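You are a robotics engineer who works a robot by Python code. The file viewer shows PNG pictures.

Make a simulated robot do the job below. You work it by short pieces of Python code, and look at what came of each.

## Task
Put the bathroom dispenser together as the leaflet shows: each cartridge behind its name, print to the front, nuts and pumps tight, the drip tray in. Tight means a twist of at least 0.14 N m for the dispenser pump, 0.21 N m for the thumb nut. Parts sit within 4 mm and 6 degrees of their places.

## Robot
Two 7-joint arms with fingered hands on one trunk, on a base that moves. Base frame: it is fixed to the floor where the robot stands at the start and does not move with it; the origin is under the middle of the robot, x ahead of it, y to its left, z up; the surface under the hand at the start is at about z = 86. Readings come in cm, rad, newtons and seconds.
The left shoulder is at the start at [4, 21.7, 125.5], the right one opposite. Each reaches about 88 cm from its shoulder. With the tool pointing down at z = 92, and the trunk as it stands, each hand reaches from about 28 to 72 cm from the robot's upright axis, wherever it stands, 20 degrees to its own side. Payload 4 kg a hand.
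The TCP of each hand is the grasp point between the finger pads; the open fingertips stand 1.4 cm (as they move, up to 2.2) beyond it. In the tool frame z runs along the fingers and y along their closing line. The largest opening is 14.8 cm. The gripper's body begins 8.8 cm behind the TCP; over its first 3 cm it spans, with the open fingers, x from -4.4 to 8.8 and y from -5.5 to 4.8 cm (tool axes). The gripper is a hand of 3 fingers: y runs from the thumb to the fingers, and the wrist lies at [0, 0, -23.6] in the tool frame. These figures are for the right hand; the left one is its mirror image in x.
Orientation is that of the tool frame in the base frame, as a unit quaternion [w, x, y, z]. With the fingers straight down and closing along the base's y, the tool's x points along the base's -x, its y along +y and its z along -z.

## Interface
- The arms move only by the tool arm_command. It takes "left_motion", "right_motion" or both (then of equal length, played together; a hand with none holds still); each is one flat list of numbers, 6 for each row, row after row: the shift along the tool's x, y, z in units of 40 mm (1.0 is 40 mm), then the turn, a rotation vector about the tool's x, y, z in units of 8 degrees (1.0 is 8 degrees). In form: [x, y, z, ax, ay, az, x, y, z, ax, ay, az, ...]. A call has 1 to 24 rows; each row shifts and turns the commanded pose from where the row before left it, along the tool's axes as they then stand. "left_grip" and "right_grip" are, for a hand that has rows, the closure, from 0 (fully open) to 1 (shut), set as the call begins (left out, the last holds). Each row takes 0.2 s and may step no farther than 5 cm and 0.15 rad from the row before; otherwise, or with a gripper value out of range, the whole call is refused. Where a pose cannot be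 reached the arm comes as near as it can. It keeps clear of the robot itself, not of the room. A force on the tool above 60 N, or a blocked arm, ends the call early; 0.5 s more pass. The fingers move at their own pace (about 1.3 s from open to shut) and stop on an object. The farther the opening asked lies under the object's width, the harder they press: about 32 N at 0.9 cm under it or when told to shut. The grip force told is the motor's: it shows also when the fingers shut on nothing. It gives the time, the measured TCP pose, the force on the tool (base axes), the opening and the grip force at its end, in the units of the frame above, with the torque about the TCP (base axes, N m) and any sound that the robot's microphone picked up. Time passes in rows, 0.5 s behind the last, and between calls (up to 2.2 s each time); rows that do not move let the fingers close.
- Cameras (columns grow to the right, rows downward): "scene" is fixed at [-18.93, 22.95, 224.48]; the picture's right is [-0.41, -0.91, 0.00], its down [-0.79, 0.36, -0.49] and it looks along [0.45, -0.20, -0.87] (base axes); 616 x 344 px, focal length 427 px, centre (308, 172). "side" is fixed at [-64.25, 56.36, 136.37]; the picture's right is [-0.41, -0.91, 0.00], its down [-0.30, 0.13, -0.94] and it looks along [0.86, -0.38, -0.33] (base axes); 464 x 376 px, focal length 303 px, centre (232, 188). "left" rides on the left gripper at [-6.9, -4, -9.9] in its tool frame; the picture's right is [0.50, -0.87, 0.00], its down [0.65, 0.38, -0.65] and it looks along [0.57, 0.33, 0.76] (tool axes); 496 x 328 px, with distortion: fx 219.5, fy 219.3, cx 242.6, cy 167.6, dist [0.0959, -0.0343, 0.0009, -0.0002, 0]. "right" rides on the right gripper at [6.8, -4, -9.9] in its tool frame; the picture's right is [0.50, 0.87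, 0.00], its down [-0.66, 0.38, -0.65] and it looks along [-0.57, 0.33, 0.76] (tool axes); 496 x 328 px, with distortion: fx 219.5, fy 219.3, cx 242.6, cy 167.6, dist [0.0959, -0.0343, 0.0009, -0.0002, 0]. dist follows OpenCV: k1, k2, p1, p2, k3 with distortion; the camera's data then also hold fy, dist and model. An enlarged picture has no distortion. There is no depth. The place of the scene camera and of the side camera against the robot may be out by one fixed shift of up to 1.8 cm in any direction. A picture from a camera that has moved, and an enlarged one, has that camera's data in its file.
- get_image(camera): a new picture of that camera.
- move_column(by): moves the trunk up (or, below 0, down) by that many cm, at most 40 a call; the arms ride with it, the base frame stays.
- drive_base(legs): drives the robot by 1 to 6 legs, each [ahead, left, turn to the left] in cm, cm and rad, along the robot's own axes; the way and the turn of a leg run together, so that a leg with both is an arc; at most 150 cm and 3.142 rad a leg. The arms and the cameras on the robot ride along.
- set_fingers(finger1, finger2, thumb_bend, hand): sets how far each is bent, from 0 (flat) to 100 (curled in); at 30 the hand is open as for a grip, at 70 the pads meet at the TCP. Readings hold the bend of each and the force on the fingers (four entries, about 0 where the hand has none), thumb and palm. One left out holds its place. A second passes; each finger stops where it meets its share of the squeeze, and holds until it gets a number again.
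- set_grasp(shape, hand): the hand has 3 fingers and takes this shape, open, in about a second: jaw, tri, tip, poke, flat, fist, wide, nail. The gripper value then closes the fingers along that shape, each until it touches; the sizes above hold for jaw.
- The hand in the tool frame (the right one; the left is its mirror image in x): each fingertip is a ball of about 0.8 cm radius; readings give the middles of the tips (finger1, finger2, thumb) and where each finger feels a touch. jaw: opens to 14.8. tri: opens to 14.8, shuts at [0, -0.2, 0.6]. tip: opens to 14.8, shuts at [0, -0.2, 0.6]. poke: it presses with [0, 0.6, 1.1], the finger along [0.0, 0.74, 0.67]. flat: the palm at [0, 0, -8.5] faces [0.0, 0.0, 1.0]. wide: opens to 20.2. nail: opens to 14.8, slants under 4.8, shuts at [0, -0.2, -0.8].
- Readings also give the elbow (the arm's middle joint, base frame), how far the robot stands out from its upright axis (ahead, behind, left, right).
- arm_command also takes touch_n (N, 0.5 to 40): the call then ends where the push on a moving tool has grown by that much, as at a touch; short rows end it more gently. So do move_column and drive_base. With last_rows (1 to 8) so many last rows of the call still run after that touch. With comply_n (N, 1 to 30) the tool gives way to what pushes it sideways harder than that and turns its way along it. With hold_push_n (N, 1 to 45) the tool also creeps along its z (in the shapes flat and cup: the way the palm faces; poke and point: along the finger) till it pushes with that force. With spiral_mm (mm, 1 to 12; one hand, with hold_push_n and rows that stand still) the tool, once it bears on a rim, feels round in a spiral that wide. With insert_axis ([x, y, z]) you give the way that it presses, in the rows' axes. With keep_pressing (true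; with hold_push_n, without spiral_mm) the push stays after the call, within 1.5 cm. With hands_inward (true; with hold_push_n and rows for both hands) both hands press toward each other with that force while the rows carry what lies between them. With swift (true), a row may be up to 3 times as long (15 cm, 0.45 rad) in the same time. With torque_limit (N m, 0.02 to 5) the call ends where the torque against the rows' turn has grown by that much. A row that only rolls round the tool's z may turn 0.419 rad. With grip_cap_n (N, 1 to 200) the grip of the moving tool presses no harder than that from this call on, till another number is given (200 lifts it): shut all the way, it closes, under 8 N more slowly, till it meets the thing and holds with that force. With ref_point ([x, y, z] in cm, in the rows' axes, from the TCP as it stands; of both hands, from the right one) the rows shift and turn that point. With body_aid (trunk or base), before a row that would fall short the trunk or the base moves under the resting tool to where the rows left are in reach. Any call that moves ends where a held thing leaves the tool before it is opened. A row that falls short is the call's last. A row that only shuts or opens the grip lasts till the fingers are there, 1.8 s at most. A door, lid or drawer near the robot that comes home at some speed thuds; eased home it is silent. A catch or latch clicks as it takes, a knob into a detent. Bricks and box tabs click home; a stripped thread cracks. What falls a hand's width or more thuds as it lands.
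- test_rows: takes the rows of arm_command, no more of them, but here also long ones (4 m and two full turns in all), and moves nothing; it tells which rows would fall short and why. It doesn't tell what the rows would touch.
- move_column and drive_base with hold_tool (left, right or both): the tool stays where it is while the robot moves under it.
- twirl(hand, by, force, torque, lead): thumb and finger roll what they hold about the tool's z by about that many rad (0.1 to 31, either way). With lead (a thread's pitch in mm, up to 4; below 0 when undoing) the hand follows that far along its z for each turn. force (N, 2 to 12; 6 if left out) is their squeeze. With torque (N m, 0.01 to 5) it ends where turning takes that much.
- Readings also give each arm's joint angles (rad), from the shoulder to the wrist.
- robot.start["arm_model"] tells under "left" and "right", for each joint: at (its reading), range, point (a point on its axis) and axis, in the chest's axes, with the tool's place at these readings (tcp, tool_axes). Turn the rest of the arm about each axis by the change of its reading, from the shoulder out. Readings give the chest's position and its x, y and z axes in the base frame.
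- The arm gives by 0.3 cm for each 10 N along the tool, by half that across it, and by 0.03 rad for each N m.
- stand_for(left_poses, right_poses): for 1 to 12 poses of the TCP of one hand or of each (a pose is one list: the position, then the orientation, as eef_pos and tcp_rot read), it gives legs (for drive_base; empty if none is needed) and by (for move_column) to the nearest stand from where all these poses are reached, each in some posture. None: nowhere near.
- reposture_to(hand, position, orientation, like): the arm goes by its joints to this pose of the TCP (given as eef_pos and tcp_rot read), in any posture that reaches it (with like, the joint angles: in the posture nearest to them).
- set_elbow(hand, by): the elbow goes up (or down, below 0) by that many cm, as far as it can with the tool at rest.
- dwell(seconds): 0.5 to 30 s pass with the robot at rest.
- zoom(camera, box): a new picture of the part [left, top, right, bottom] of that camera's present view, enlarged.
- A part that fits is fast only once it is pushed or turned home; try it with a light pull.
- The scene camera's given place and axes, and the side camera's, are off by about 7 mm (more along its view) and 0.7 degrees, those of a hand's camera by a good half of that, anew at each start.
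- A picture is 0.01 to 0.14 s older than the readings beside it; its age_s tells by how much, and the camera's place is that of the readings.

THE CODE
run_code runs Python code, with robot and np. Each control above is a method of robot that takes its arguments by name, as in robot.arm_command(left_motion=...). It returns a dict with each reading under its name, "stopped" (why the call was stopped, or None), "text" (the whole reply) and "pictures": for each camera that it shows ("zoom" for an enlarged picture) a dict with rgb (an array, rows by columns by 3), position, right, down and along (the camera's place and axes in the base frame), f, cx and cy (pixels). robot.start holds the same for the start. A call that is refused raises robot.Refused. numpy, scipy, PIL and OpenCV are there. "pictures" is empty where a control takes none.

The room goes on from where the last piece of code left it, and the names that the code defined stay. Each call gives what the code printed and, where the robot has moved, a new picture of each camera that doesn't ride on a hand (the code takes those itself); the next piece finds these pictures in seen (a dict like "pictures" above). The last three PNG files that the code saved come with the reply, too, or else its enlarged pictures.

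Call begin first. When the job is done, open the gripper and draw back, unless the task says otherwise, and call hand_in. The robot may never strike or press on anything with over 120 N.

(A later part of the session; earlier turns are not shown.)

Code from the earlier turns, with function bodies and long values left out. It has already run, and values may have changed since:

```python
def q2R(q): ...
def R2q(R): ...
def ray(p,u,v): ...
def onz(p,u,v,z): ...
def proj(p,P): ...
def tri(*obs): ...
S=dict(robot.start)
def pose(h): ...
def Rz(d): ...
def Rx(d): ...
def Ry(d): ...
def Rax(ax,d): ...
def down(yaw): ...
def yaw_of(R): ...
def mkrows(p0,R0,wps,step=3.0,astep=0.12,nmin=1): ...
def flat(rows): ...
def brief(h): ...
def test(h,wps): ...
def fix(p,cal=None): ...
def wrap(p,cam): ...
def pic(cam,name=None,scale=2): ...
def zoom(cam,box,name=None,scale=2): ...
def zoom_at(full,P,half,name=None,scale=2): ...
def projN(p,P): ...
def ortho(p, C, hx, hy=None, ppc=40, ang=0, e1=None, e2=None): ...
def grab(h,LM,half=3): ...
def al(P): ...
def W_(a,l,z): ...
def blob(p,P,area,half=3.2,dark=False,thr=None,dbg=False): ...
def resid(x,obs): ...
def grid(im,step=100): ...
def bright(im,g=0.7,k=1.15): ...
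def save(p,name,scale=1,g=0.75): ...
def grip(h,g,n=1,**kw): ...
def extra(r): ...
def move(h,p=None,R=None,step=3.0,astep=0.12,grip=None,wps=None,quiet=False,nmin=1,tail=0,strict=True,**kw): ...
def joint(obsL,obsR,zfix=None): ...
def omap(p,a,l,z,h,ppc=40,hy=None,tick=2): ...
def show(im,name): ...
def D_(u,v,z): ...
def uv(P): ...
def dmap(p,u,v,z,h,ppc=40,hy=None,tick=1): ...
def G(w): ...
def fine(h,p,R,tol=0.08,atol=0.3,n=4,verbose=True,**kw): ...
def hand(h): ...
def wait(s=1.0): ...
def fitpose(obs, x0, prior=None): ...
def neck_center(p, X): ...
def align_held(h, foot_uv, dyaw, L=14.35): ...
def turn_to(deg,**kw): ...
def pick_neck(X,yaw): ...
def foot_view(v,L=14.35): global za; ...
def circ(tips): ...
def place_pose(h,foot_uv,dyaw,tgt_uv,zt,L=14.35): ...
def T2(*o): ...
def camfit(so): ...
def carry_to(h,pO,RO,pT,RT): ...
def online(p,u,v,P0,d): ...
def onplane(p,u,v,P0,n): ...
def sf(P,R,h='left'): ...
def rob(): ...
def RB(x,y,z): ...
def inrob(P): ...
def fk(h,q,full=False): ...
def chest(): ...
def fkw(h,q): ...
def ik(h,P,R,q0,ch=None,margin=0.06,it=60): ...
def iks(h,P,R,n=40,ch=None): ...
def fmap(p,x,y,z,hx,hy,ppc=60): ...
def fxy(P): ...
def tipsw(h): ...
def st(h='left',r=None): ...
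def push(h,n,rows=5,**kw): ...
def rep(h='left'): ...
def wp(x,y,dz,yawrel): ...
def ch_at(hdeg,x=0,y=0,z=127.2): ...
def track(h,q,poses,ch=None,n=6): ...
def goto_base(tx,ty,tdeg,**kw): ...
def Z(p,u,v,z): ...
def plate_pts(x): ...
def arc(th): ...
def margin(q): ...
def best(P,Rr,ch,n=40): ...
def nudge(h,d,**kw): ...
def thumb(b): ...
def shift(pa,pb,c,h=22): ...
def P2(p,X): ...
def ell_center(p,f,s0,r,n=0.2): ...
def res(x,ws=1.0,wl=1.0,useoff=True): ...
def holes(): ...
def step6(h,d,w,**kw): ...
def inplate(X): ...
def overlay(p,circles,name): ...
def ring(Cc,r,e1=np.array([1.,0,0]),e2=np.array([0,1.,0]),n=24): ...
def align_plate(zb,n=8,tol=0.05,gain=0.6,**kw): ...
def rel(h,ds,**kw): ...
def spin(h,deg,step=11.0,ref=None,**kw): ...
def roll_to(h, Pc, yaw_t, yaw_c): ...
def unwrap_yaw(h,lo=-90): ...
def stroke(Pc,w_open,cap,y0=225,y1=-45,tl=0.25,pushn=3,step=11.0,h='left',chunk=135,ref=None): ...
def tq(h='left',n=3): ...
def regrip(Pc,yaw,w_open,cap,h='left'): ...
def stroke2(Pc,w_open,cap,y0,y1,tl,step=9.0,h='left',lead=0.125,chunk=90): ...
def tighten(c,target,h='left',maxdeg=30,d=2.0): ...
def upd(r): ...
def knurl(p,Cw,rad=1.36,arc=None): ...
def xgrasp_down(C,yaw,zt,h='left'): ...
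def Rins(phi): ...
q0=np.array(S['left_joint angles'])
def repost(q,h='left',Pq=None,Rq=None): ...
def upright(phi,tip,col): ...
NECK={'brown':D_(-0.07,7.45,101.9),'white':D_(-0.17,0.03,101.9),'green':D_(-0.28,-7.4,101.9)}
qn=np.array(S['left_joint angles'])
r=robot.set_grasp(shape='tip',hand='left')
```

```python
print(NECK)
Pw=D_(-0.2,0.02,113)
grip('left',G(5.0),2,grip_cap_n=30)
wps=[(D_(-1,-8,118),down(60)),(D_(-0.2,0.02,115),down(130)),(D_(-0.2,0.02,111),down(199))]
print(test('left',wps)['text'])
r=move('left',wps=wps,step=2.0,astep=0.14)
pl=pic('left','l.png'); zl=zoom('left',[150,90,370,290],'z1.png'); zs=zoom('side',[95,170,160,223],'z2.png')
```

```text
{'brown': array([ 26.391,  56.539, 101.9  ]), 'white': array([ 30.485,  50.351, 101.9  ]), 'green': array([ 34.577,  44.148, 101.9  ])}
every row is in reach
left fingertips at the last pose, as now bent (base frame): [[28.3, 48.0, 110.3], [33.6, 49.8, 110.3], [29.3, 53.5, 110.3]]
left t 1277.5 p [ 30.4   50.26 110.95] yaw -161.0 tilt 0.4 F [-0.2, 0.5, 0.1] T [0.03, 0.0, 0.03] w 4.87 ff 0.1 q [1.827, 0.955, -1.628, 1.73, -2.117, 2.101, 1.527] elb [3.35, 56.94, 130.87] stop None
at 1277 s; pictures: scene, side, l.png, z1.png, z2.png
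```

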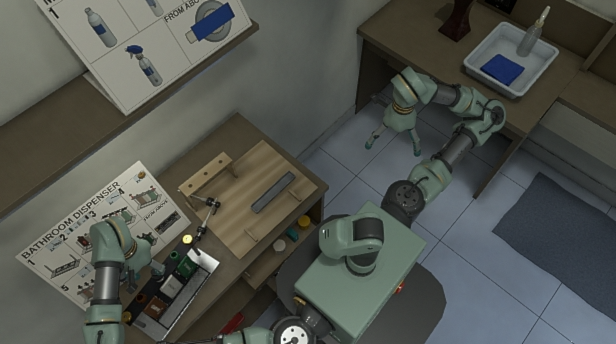

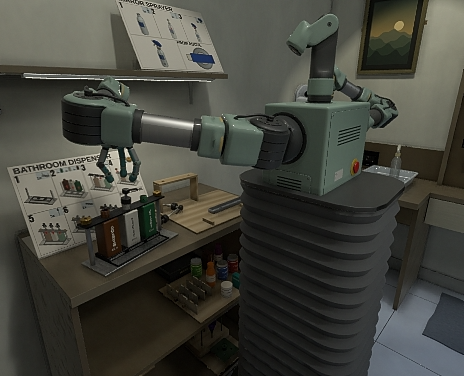

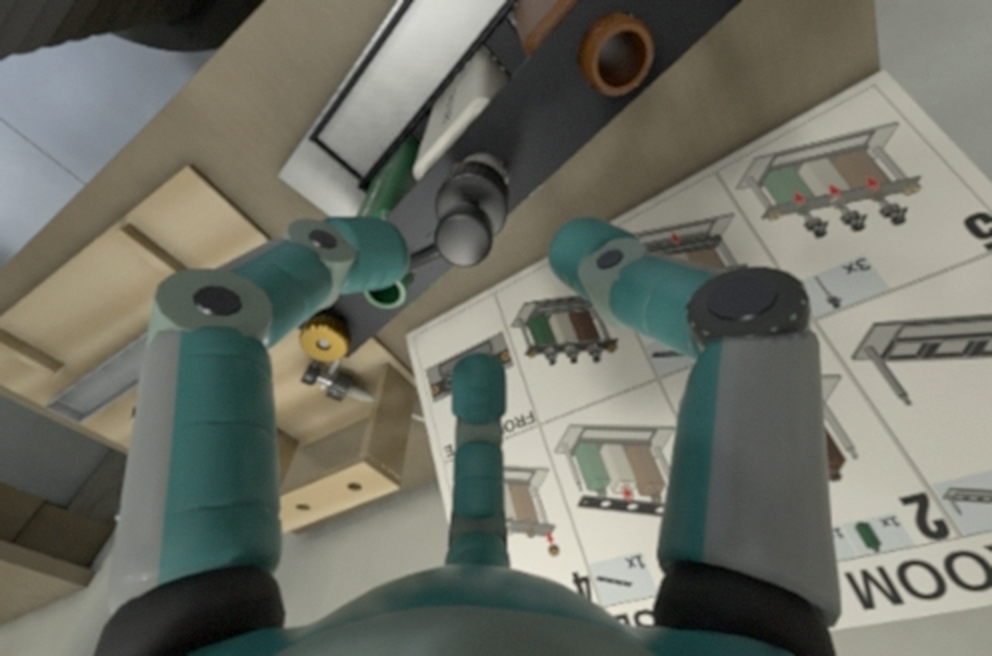

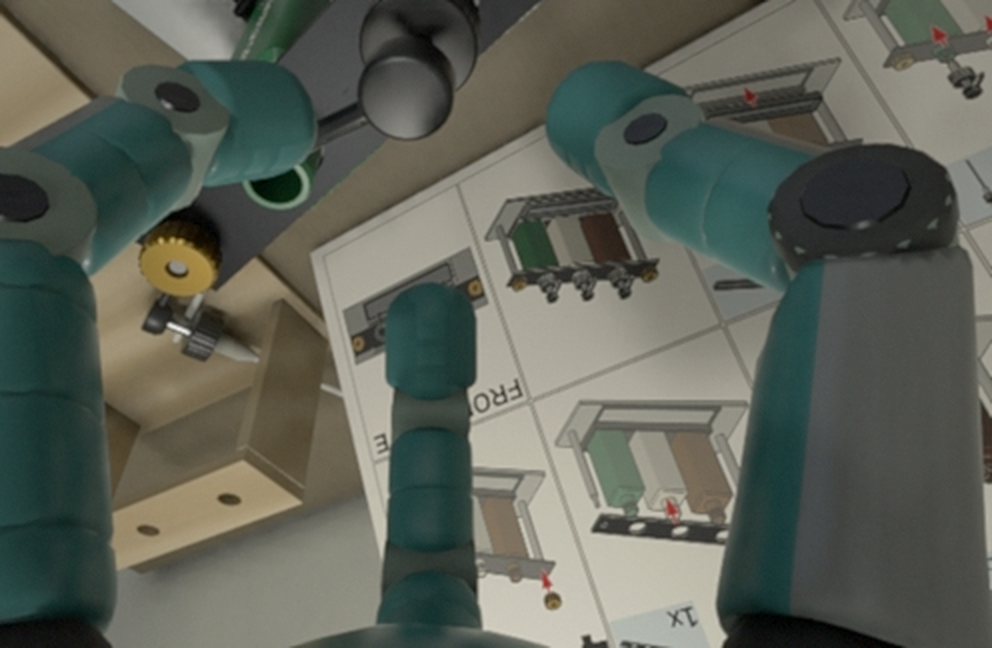

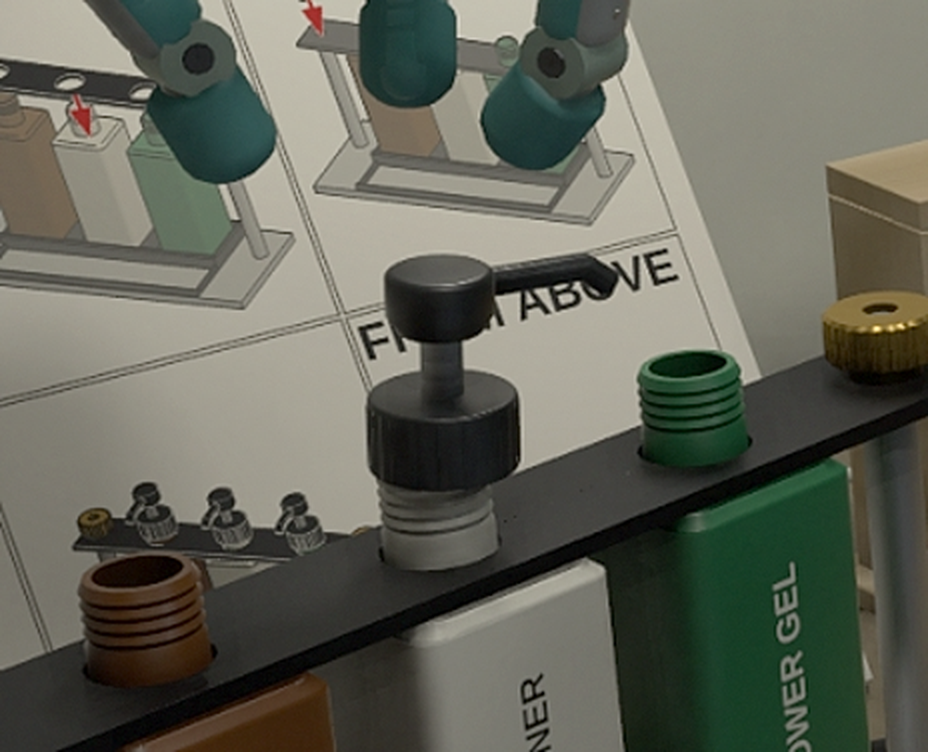

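```python
X,e=tri((zl,405/2,100/2),(zs,439/2,268/2)); print('head top',uv(X),e)
print('spout',uv(onz(zl,320/2,130/2,105.7)) if True else None)
r=move('left',D_(-0.2,0.02,107.0),down(199),step=1.0,touch_n=2.5,strict=False)
zl=zoom('left',[150,70,370,270],'z1.png')
show(np.hstack([dmap(zl,-0.2,0,106.2,5,ppc=50),dmap(zl,-0.2,0,103.3,5,ppc=50)]),'m.png')
```

```text
head top [ -0.815  -0.314 106.584] [0.002 0.002]
spout [ -1.456  -2.82  105.7  ]
left t 1279.6 p [ 30.56  50.53 106.96] yaw -161.0 tilt 0.3 F [0.6, 0.1, -0.3] T [0.0, 0.01, 0.0] w 4.87 ff 0.0 q [1.731, 0.974, -1.613, 1.763, -2.138, 2.009, 1.585] elb [3.09, 56.93, 128.65] stop None
at 1280 s; pictures: scene, side, z1.png, m.png
```

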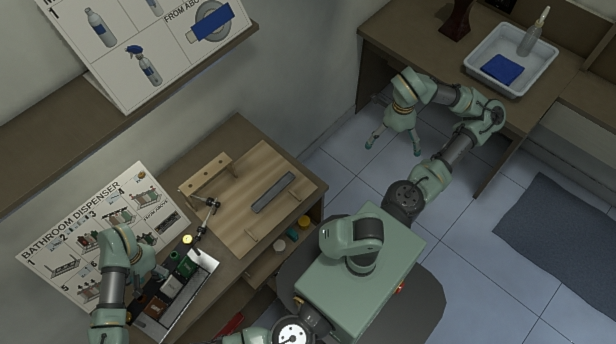

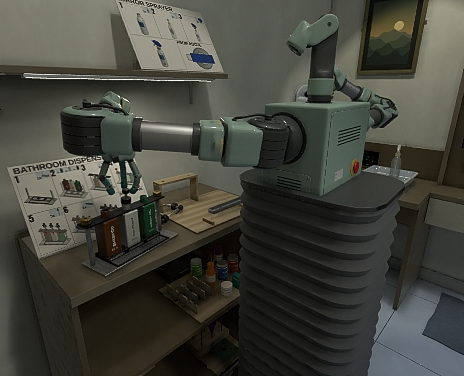

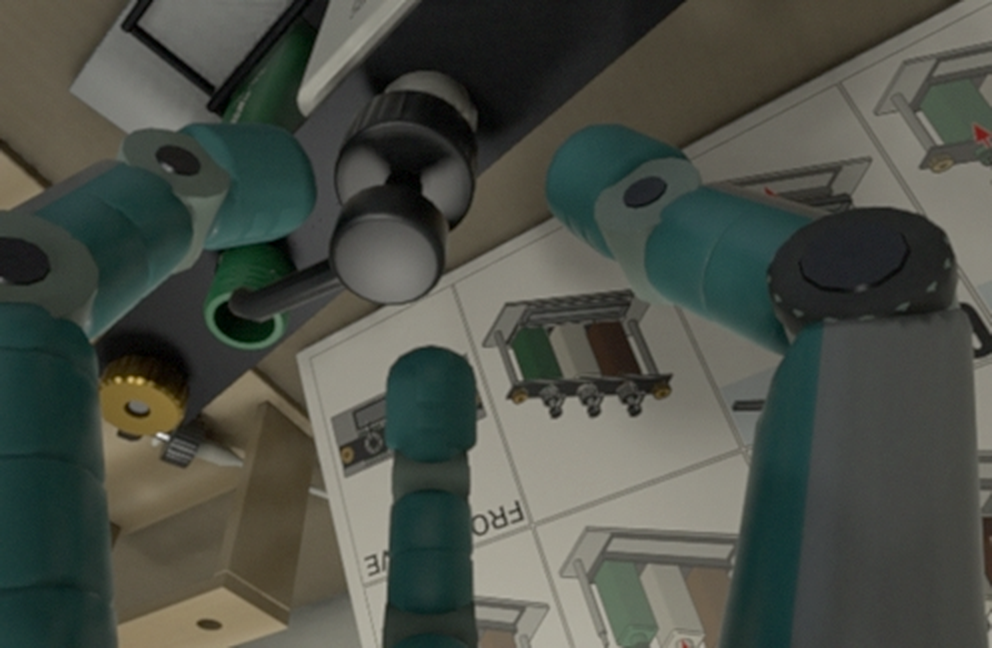

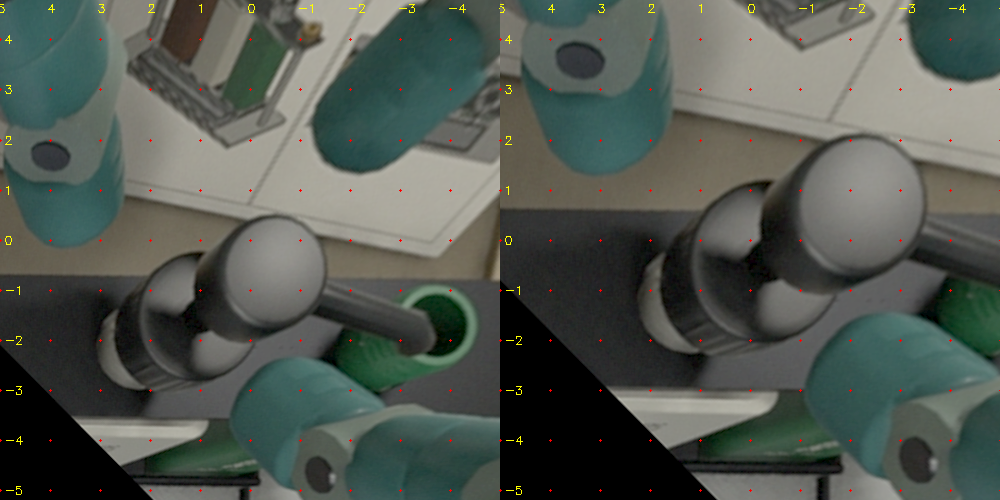

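```python
Pc=D_(-0.35,-0.2,103.15)
grip('left',G(4.6),2)
r=move('left',Pc+[0,0,2.5],down(197),step=0.6,touch_n=2.5,strict=False); assert r['stopped'] is None
fine('left',Pc+[0,0,2.5],down(197),n=2)
r=move('left',Pc,down(197),step=0.4,touch_n=2.5,strict=False); assert r['stopped'] is None
zl=zoom('left',[150,70,370,270],'z1.png')
r=grip('left',1.0,3,grip_cap_n=8); wait(0.5)
c,rad=circ(S['left_fingertips']); P,R=pose('left')
print(uv(P),S['left_mean force'],S['left_ft_torque'],S['left_finger forces'],S['left_fingertips'],c,rad,uv(P+R@np.array([c[0],c[1],0.6])))
zl=zoom('left',[150,70,370,270],'z2.png'); zs=zoom('side',[95,170,160,223],'z3.png')
```

```text
left t 1281.2 p [ 30.47  50.07 105.8 ] yaw -162.8 tilt 0.4 F [0.0, -0.2, -0.5] T [-0.01, 0.0, -0.02] w 4.53 ff 0.0 q [1.7, 0.976, -1.606, 1.777, -2.135, 1.977, 1.585] elb [3.06, 57.18, 127.89] stop None
fine 1 err [-0.066  0.101 -0.08 ] ang 0.48 F [0.2, 0.3, -0.6]
left t 1284.1 p [ 30.45  50.   103.07] yaw -162.8 tilt 0.3 F [0.1, 0.2, 1.0] T [-0.02, 0.0, 0.01] w 4.53 ff 0.2 q [1.639, 0.977, -1.604, 1.791, -2.157, 1.923, 1.623] elb [3.29, 57.23, 126.45] stop None
[ -0.396  -0.24  103.04 ] [-0.23, 0.0, -0.25] [0.01, 0.0, 0.02] [5.1, 4.7, 0.0, 0.0, 5.3, 0.1] [[-1.95, 1.11, 0.57], [1.77, 1.0, 0.58], [-0.01, -2.24, 0.59]] [-0.123 -0.069  0.58 ] 2.174108926900002 [ -0.492  -0.139 102.439]
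at 1286 s; pictures: scene, side, z1.png, z2.png, z3.png
```

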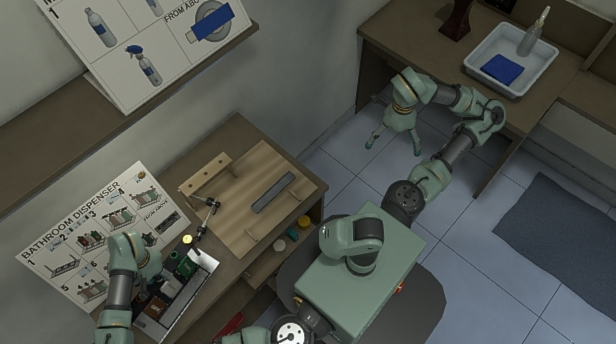

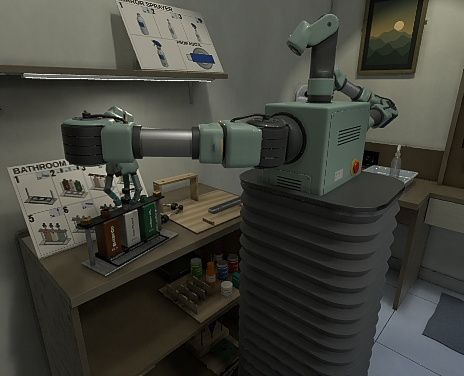

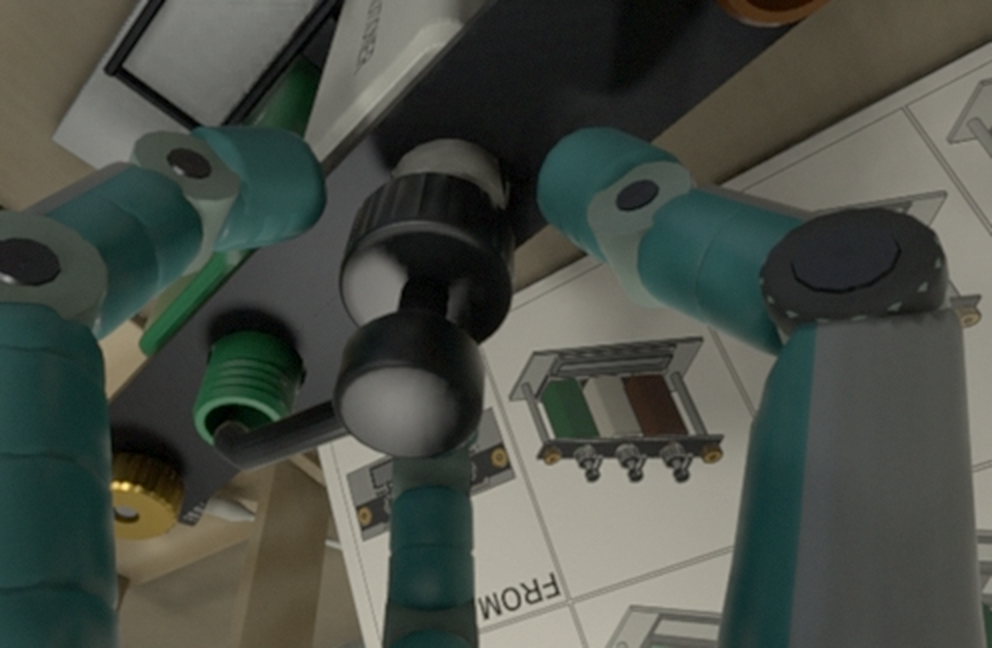

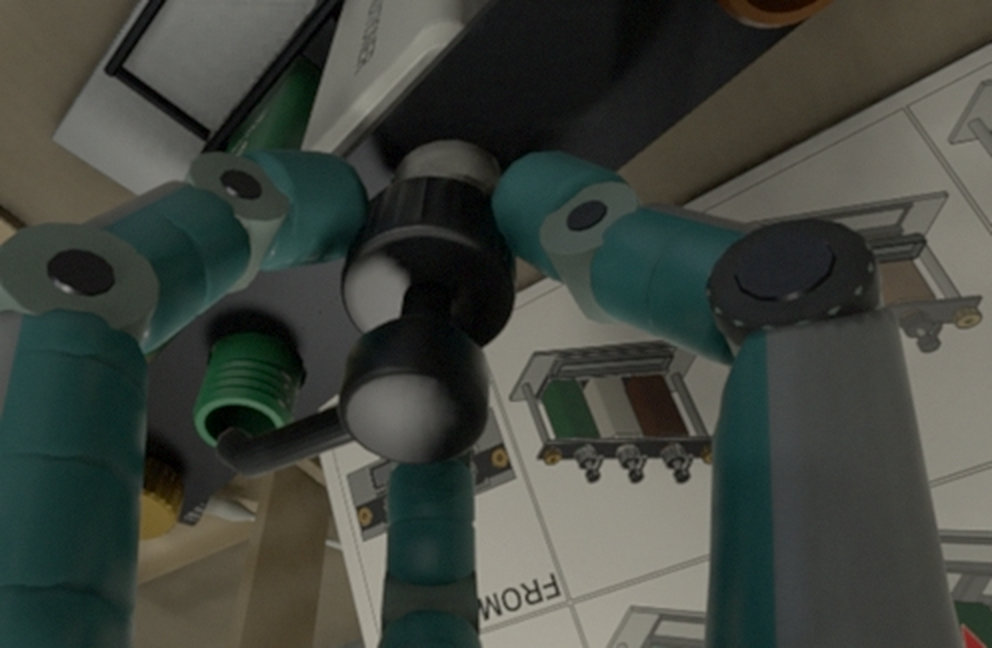

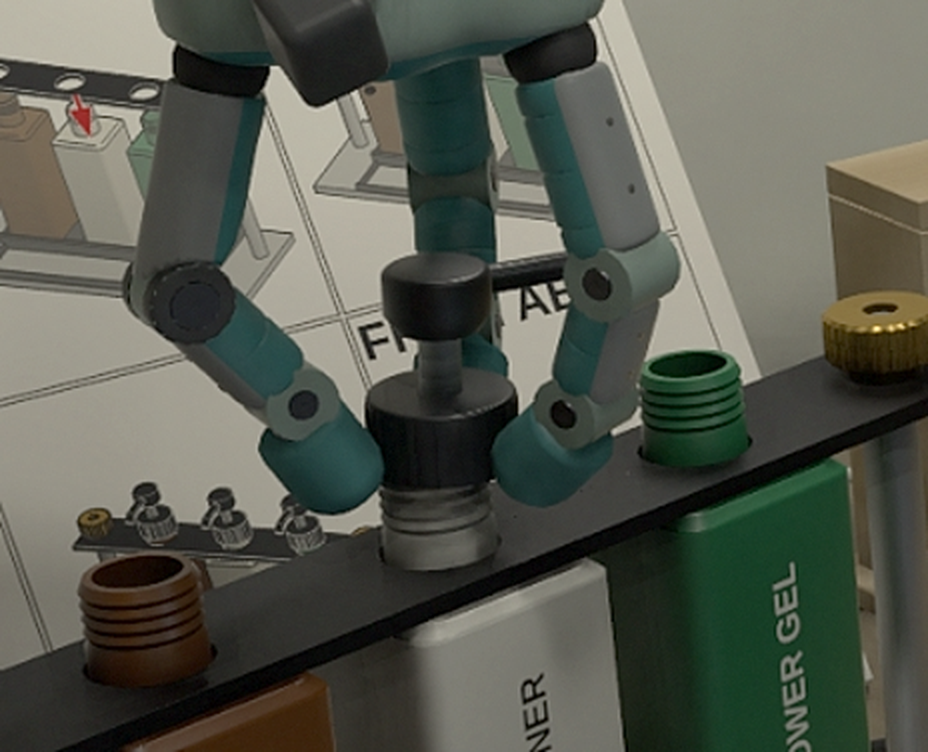

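```python
r=grip('left',1.0,2,grip_cap_n=14); wait(0.5)
c,rad=circ(S['left_fingertips']); print(c,rad,S['left_finger forces'],S['left_mean force'])
r=spin('left',100,step=9,ref=[c[0],c[1],0],hold_push_n=2.5,torque_limit=0.12)
zs=zoom('side',[95,170,160,223],'z1.png')
if r['stopped'] is None:
    r=spin('left',110,step=9,ref=[c[0],c[1],0],hold_push_n=2.5,torque_limit=0.12)
    zs=zoom('side',[95,170,160,223],'z2.png')
zl=zoom('left',[150,70,370,270],'z3.png')
```

```text
[-0.041 -0.114  0.553] 2.12613124830668 [9.1, 8.9, 0.0, 0.0, 9.5, 0.1] [0.26, -0.26, 0.22]
spin 100 -> yaw 97.0 uvz [ -0.57  -0.14 102.86] F [-3.4, 1.8, 3.7] T [0.05, 0.03, 0.06] ff [13.6, 12.4, 0.1, 0.0, 13.0, 0.0] w 2.78 q7 -0.068 None None []
spin 110 -> yaw -12.7 uvz [ -0.24  -0.02 102.14] F [2.6, 3.8, 1.9] T [0.08, -0.05, 0.02] ff [14.3, 13.4, 0.0, 0.0, 13.2, 0.1] w 2.85 q7 -1.943 None None []
at 1294 s; pictures: scene, side, z1.png, z2.png, z3.png
```

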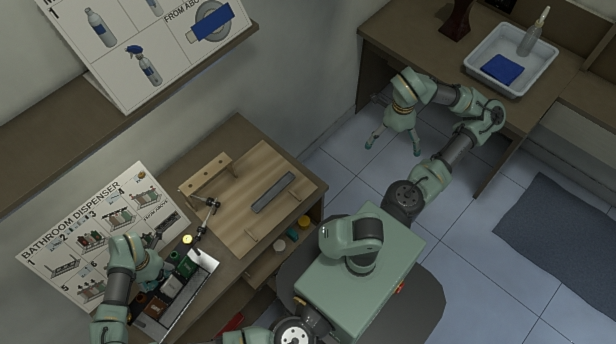

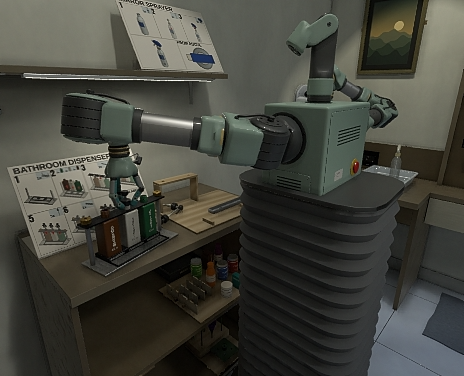

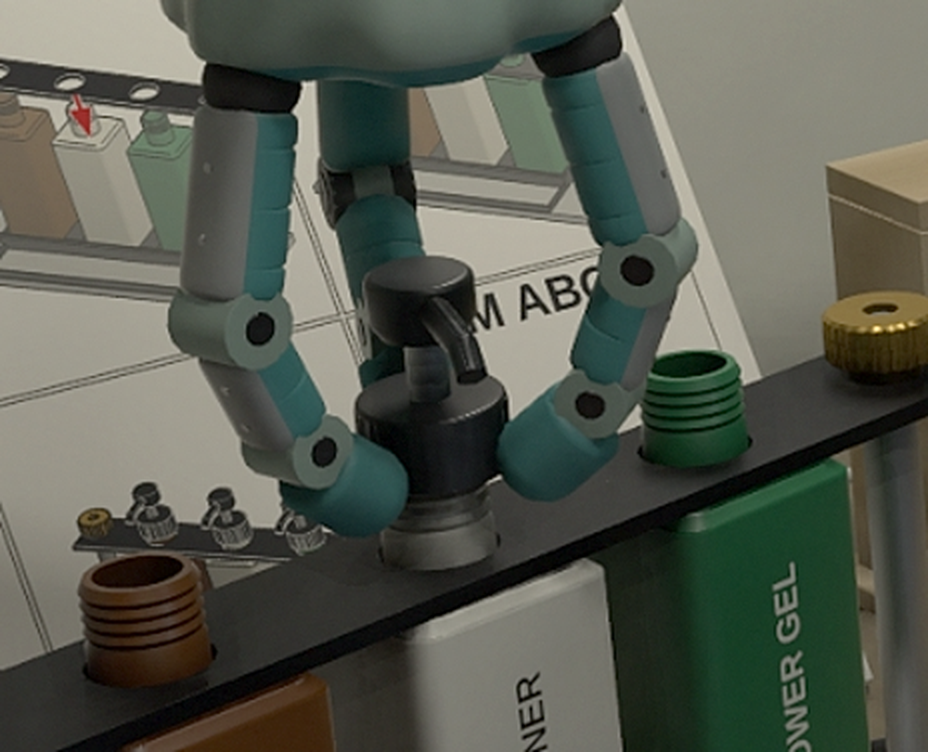

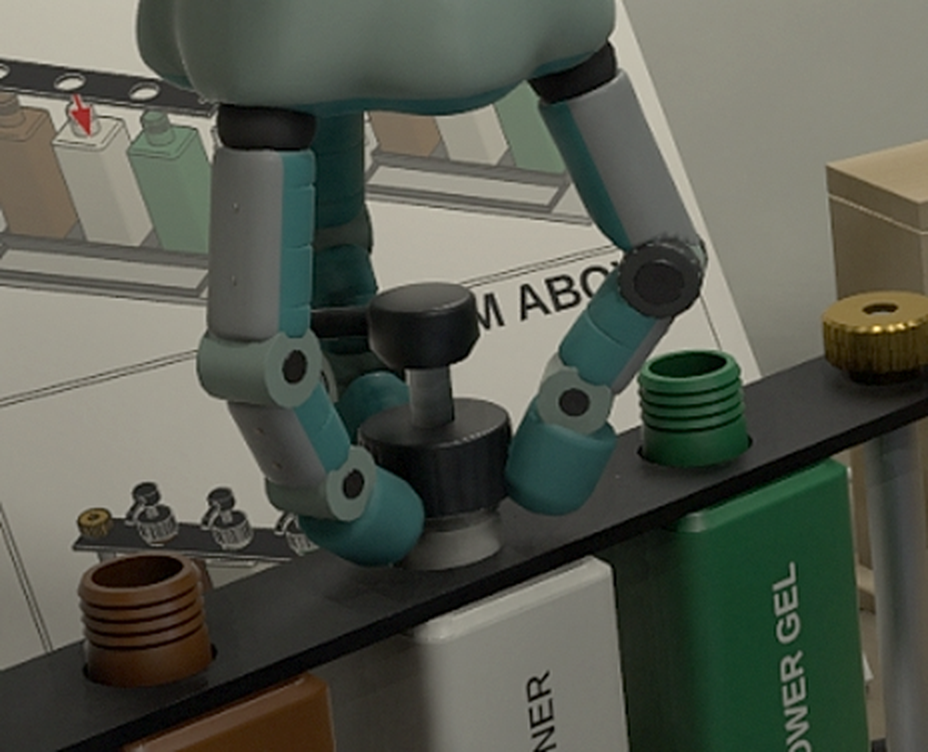

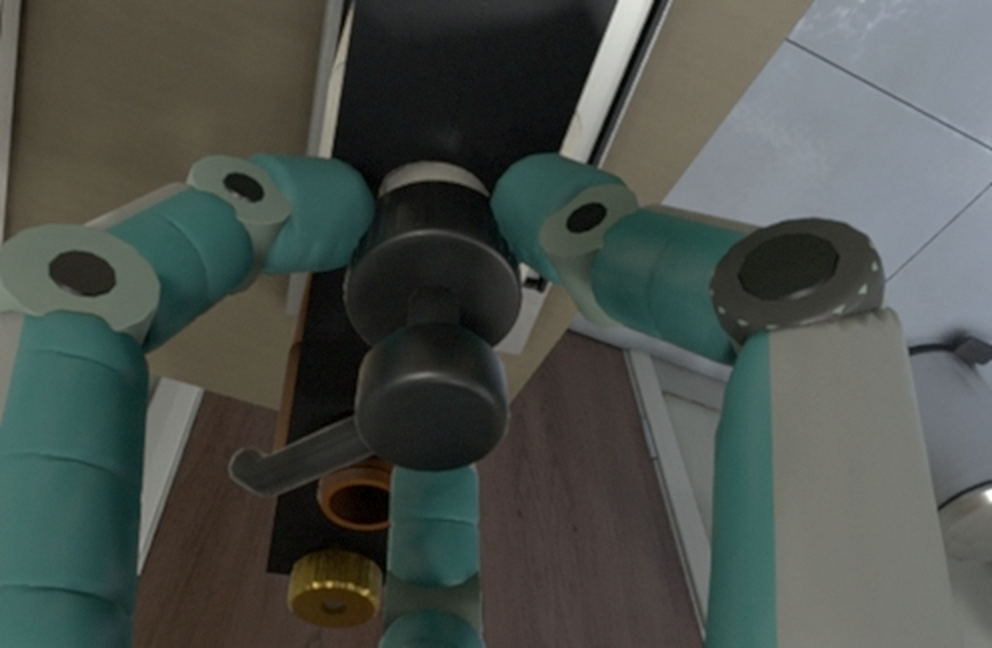

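```python
grip('left',G(4.4),2); brief('left')
r=rel('left',[[0,0,0.8]]*6)
zs=zoom('side',[108,178,142,206],'z1.png')
zl=zoom('left',[150,70,370,270],'z2.png')
show(np.hstack([dmap(zl,-0.2,0,105.7,5,ppc=50),dmap(zl,-0.2,0,102.75,5,ppc=50)]),'m.png')
```

```text
left t 1295.7 p [ 30.44  50.24 102.13] yaw -13.1 tilt 0.4 F [-0.7, 0.4, -0.7] T [0.01, 0.03, 0.01] w 4.44 ff 0.0 q [1.871, 0.949, -1.974, 1.782, -1.929, 1.648, -1.948] elb [3.19, 56.62, 130.69] stop None
rel None None
at 1297 s; pictures: scene, side, z1.png, z2.png, m.png
```

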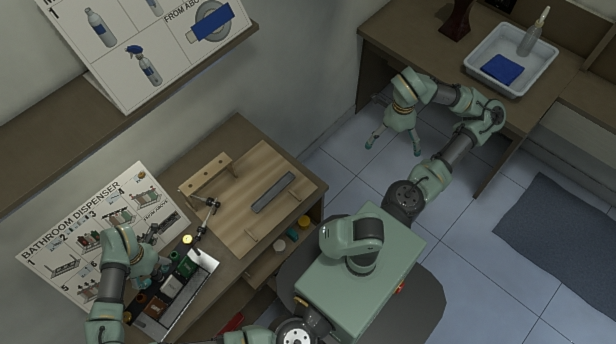

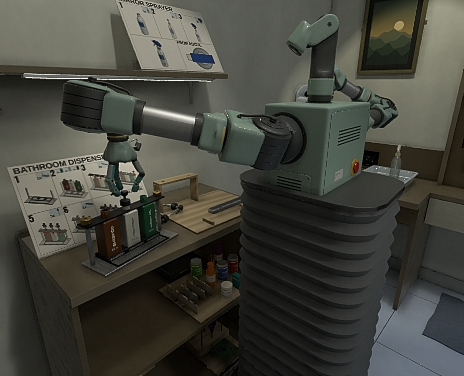

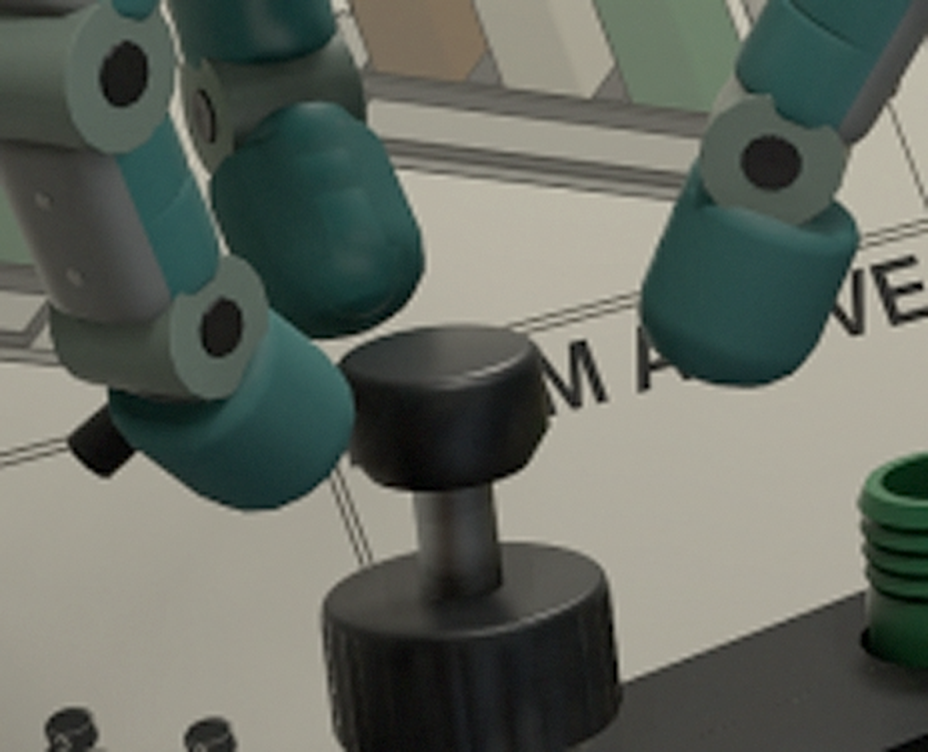

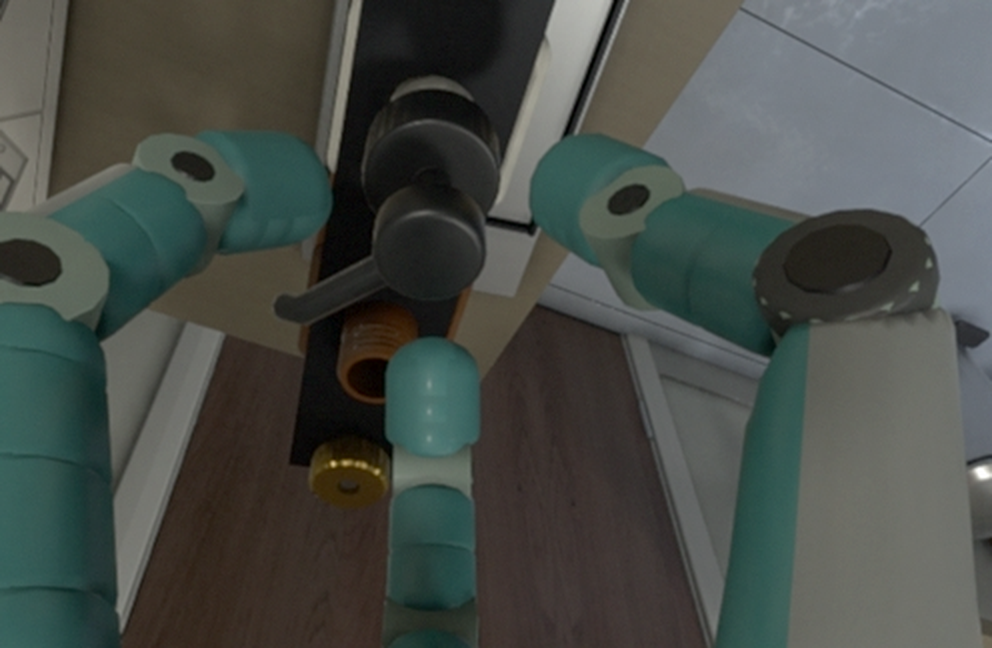

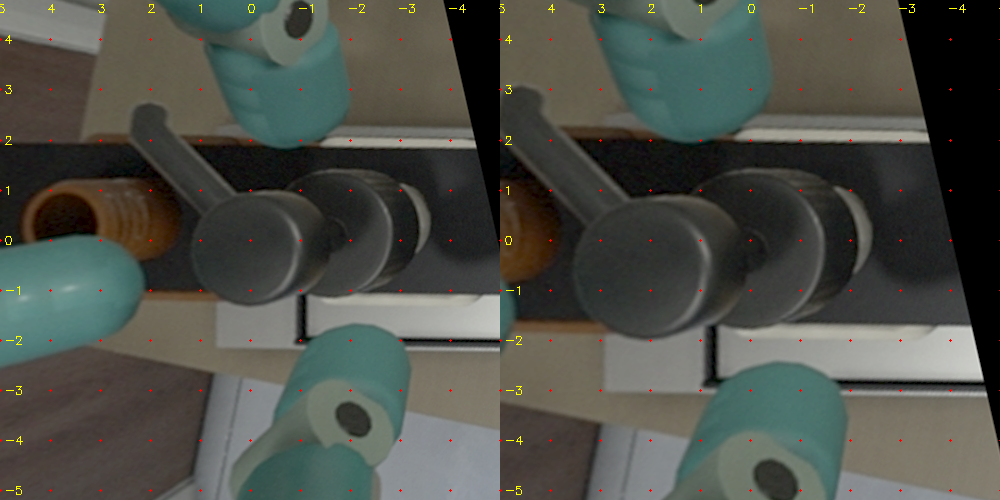

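```python
def pregrip(u,v,zt,yaw,cap=14,w=4.4,zup=108.0,h='left'):
    P,R=pose(h)
    if S[h+'_grip_width']<w-0.4: grip(h,G(w),2)
    if P[2]<zup-0.3:
        r=rel(h,[[0,0,(zup-P[2])/6]]*6,touch_n=3); assert r['stopped'] is None
    roll_to(h,D_(u,v,zup),yaw,unwrap_yaw(h))
    r=move(h,D_(u,v,zt+1.5),down(yaw),step=0.6,touch_n=2.5,strict=False,quiet=True); assert r['stopped'] is None,r['stopped']
    fine(h,D_(u,v,zt+1.5),down(yaw),n=2,verbose=False)
    r=move(h,D_(u,v,zt),down(yaw),step=0.3,touch_n=2.5,strict=False,quiet=True); assert r['stopped'] is None,r['stopped']
    fine(h,D_(u,v,zt),down(yaw),n=2,verbose=False)
    grip(h,1.0,3,grip_cap_n=cap); wait(0.5)
    c,rad=circ(S[h+'_fingertips']); P,R=pose(h)
    print('gripped',np.round(uv(P),2),'yaw %.1f'%yaw_of(R),'F',S[h+'_mean force'],'T',S[h+'_ft_torque'],'ff',S[h+'_finger forces'],'c',np.round(c,2),round(rad,2),'centre',np.round(uv(P+R@np.array([c[0],c[1],0.6])),2))
    return c
def prun(c,deg,tl=0.12,chunk=60,lead=0.3,step=8.0,h='left'):
    y=0
    while y<deg-1:
        d=min(chunk,deg-y); n=int(np.ceil(d/step))
        # correct side force a little
        P,R=pose(h); F=np.array(S[h+'_force']); Ft=R.T@F
        cor=np.clip(Ft[:2]*0.02,-0.1,0.1) if np.hypot(*Ft[:2])>2 else np.zeros(2)
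        dz=lead*d/360 + float(np.clip((1.0-F[2])*0.02,-0.1,0.05))
        rows=[cor[0]/n/4,cor[1]/n/4,dz/n/4.0,0.0,0.0,d/n/8.0]*n
        r=robot.arm_command(**{h+'_motion':[float(x) for x in rows]},ref_point=[float(c[0]),float(c[1]),0.0],torque_limit=tl); upd(r); y+=d
        P,R=pose(h)
        print('  yaw %.1f'%yaw_of(R),'uvz',np.round(uv(P),2),'F',S[h+'_force'],'T',S[h+'_ft_torque'],'ff',[S[h+'_finger forces'][i] for i in (0,1,4)],'q7',S[h+'_joint angles'][6],r['stopped'],r.get('heard'),extra(r))
        if r['stopped'] or min(S[h+'_finger forces'][i] for i in (0,1,4))<3 or np.hypot(*S[h+'_force'][:2])>7: return False
    return True
c=pregrip(-0.22,0.0,102.55,222)
zs=zoom('side',[95,170,160,223],'z1.png')
ok=prun(c,240)
zs=zoom('side',[95,170,160,223],'z2.png'); zl=zoom('left',[150,70,370,270],'z3.png')
```

```text
rel None None
gripped [ -0.06  -0.07 102.37] yaw -137.8 F [-0.03, 0.55, -0.21] T [-0.02, 0.04, 0.01] ff [11.0, 10.4, 0.0, 0.1, 11.7, 0.0] c [-0.08  0.04  0.49] 2.07 centre [ -0.13  -0.11 101.77]
  yaw 161.8 uvz [ -0.26  -0.03 102.31] F [2.3, 1.2, 0.2] T [0.02, -0.03, 0.04] ff [11.3, 11.8, 13.6] q7 1.016 None None []
  yaw 102.0 uvz [ -0.19  -0.2  102.14] F [0.8, 0.8, 2.5] T [0.04, -0.05, 0.06] ff [13.2, 10.6, 14.0] q7 0.021 None None []
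  yaw 41.8 uvz [ -0.48  -0.21 102.19] F [0.0, 1.8, 0.4] T [0.05, -0.03, 0.04] ff [13.2, 10.8, 12.8] q7 -1.002 None None []
  yaw -18.1 uvz [ -0.59  -0.13 102.16] F [0.8, 2.3, 0.4] T [0.04, -0.03, 0.04] ff [14.0, 11.1, 11.5] q7 -2.028 None None []
at 1324 s; pictures: scene, side, z1.png, z2.png, z3.png
```

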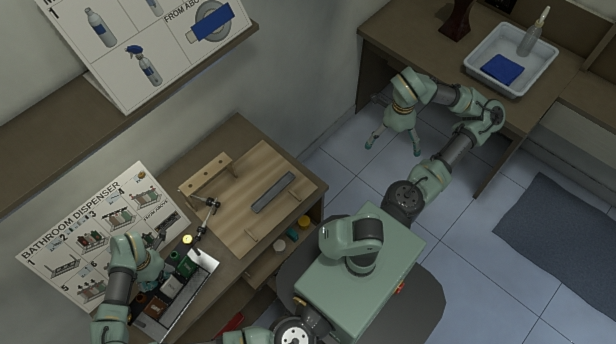

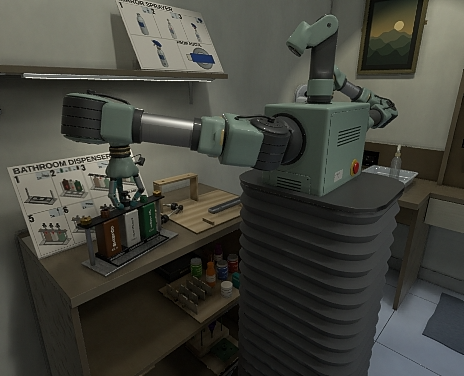

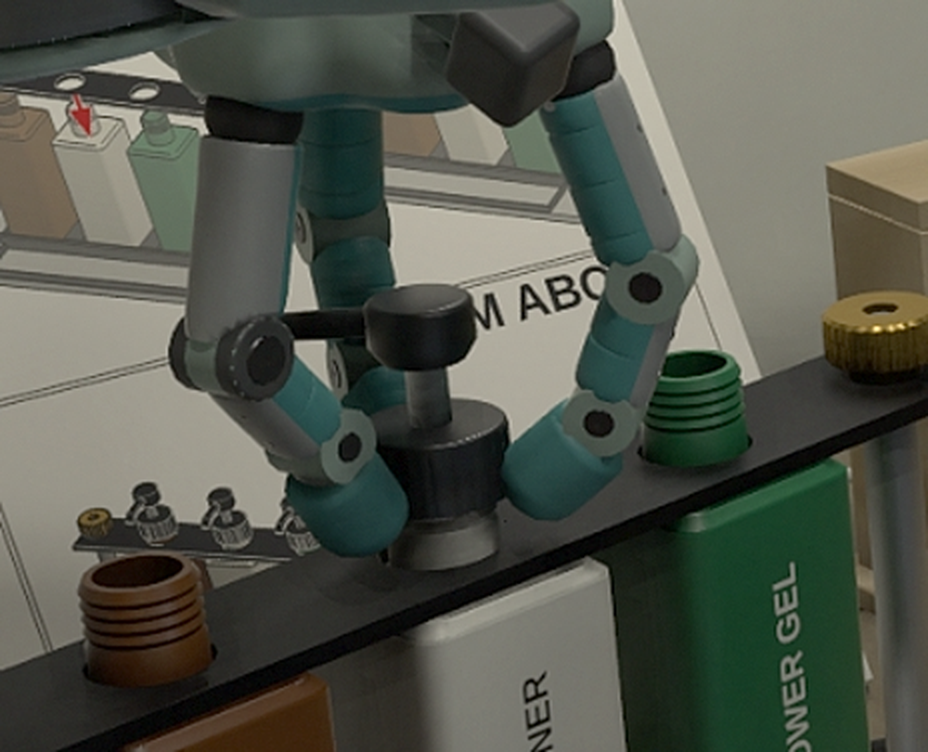

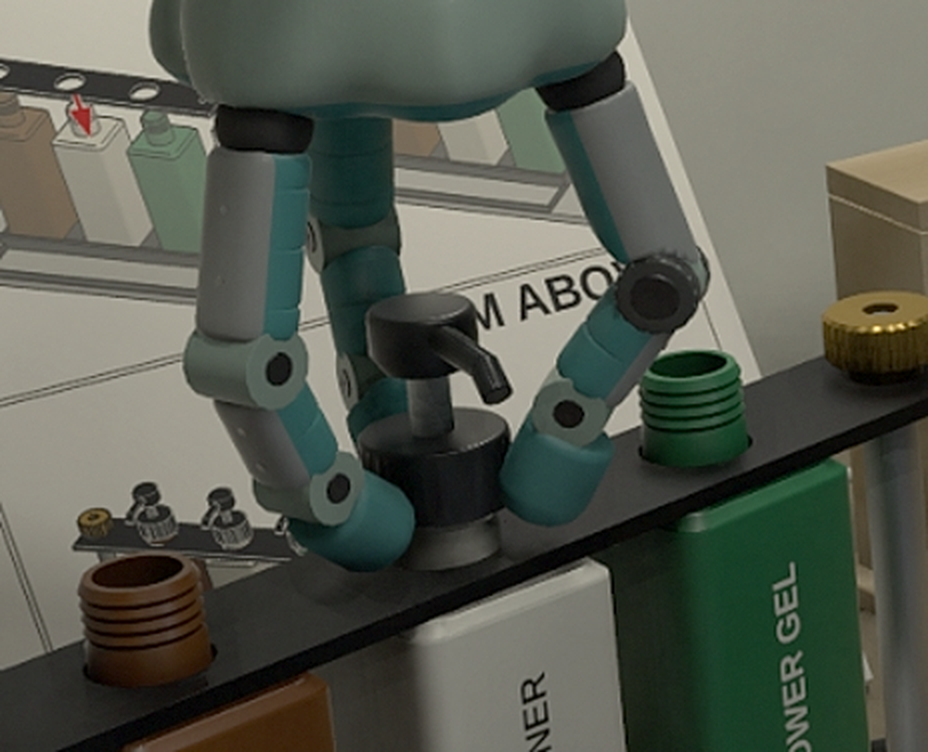

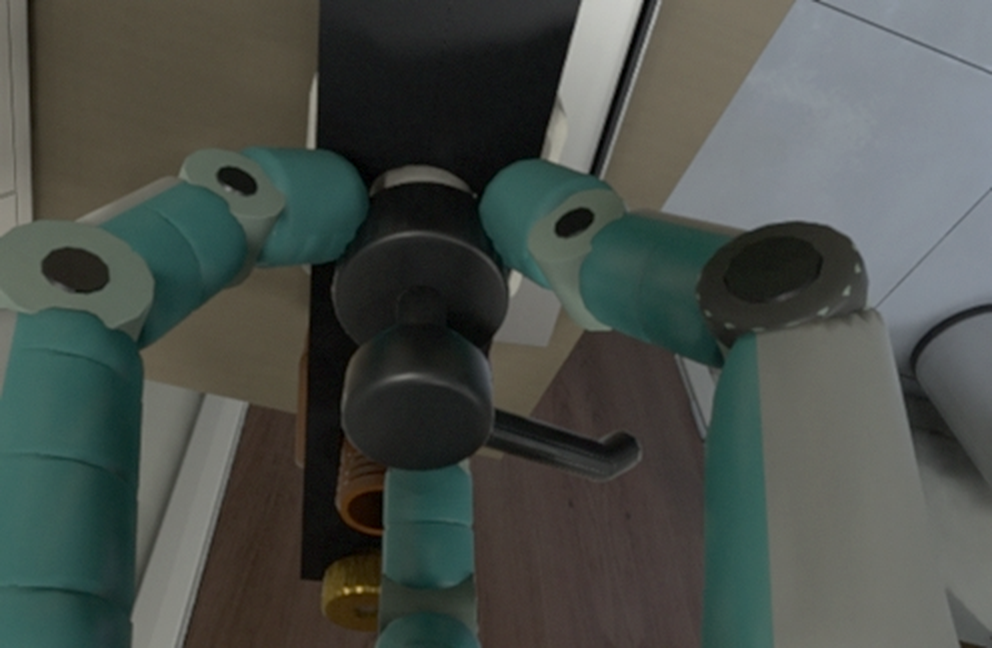

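```python
def spout_dir(zc_,u0,v0,name='m.png'):
    zl=zoom('left',[130,60,370,280],None)
    show(dmap(zl,u0,v0,zc_,5,ppc=60),name); return zl
c=pregrip(-0.25,-0.05,102.35,226)
zl=zoom('left',[150,70,370,270],'z1.png')
ok=prun(c,240)
zs=zoom('side',[95,170,160,223],'z2.png'); zl=zoom('left',[150,70,370,270],'z3.png')
```

```text
rel None None
gripped [ -0.25   0.04 102.28] yaw -134.0 F [0.46, -0.09, 0.04] T [0.0, 0.01, -0.01] ff [11.5, 12.2, 0.0, 0.0, 11.2, 0.0] c [ 0.15 -0.02  0.49] 2.06 centre [ -0.11   0.09 101.68]
  yaw 166.0 uvz [ -0.32   0.07 102.3 ] F [0.0, -0.1, -0.1] T [0.03, -0.03, 0.04] ff [8.3, 9.9, 8.3] q7 1.091 None None []
  yaw 106.3 uvz [ -0.07   0.22 102.27] F [-0.7, 0.5, 0.6] T [-0.01, 0.02, 0.05] ff [9.1, 9.6, 8.2] q7 0.073 None None []
  yaw 46.1 uvz [  0.03  -0.07 102.14] F [0.2, 1.8, 2.7] T [0.02, 0.0, 0.0] ff [10.9, 11.3, 9.7] q7 -0.946 None None []
  yaw -13.9 uvz [ -0.15  -0.06 102.14] F [1.0, 0.9, 0.6] T [-0.01, -0.01, 0.03] ff [11.8, 13.6, 11.4] q7 -1.958 None None []
at 1353 s; pictures: scene, side, z1.png, z2.png, z3.png
```

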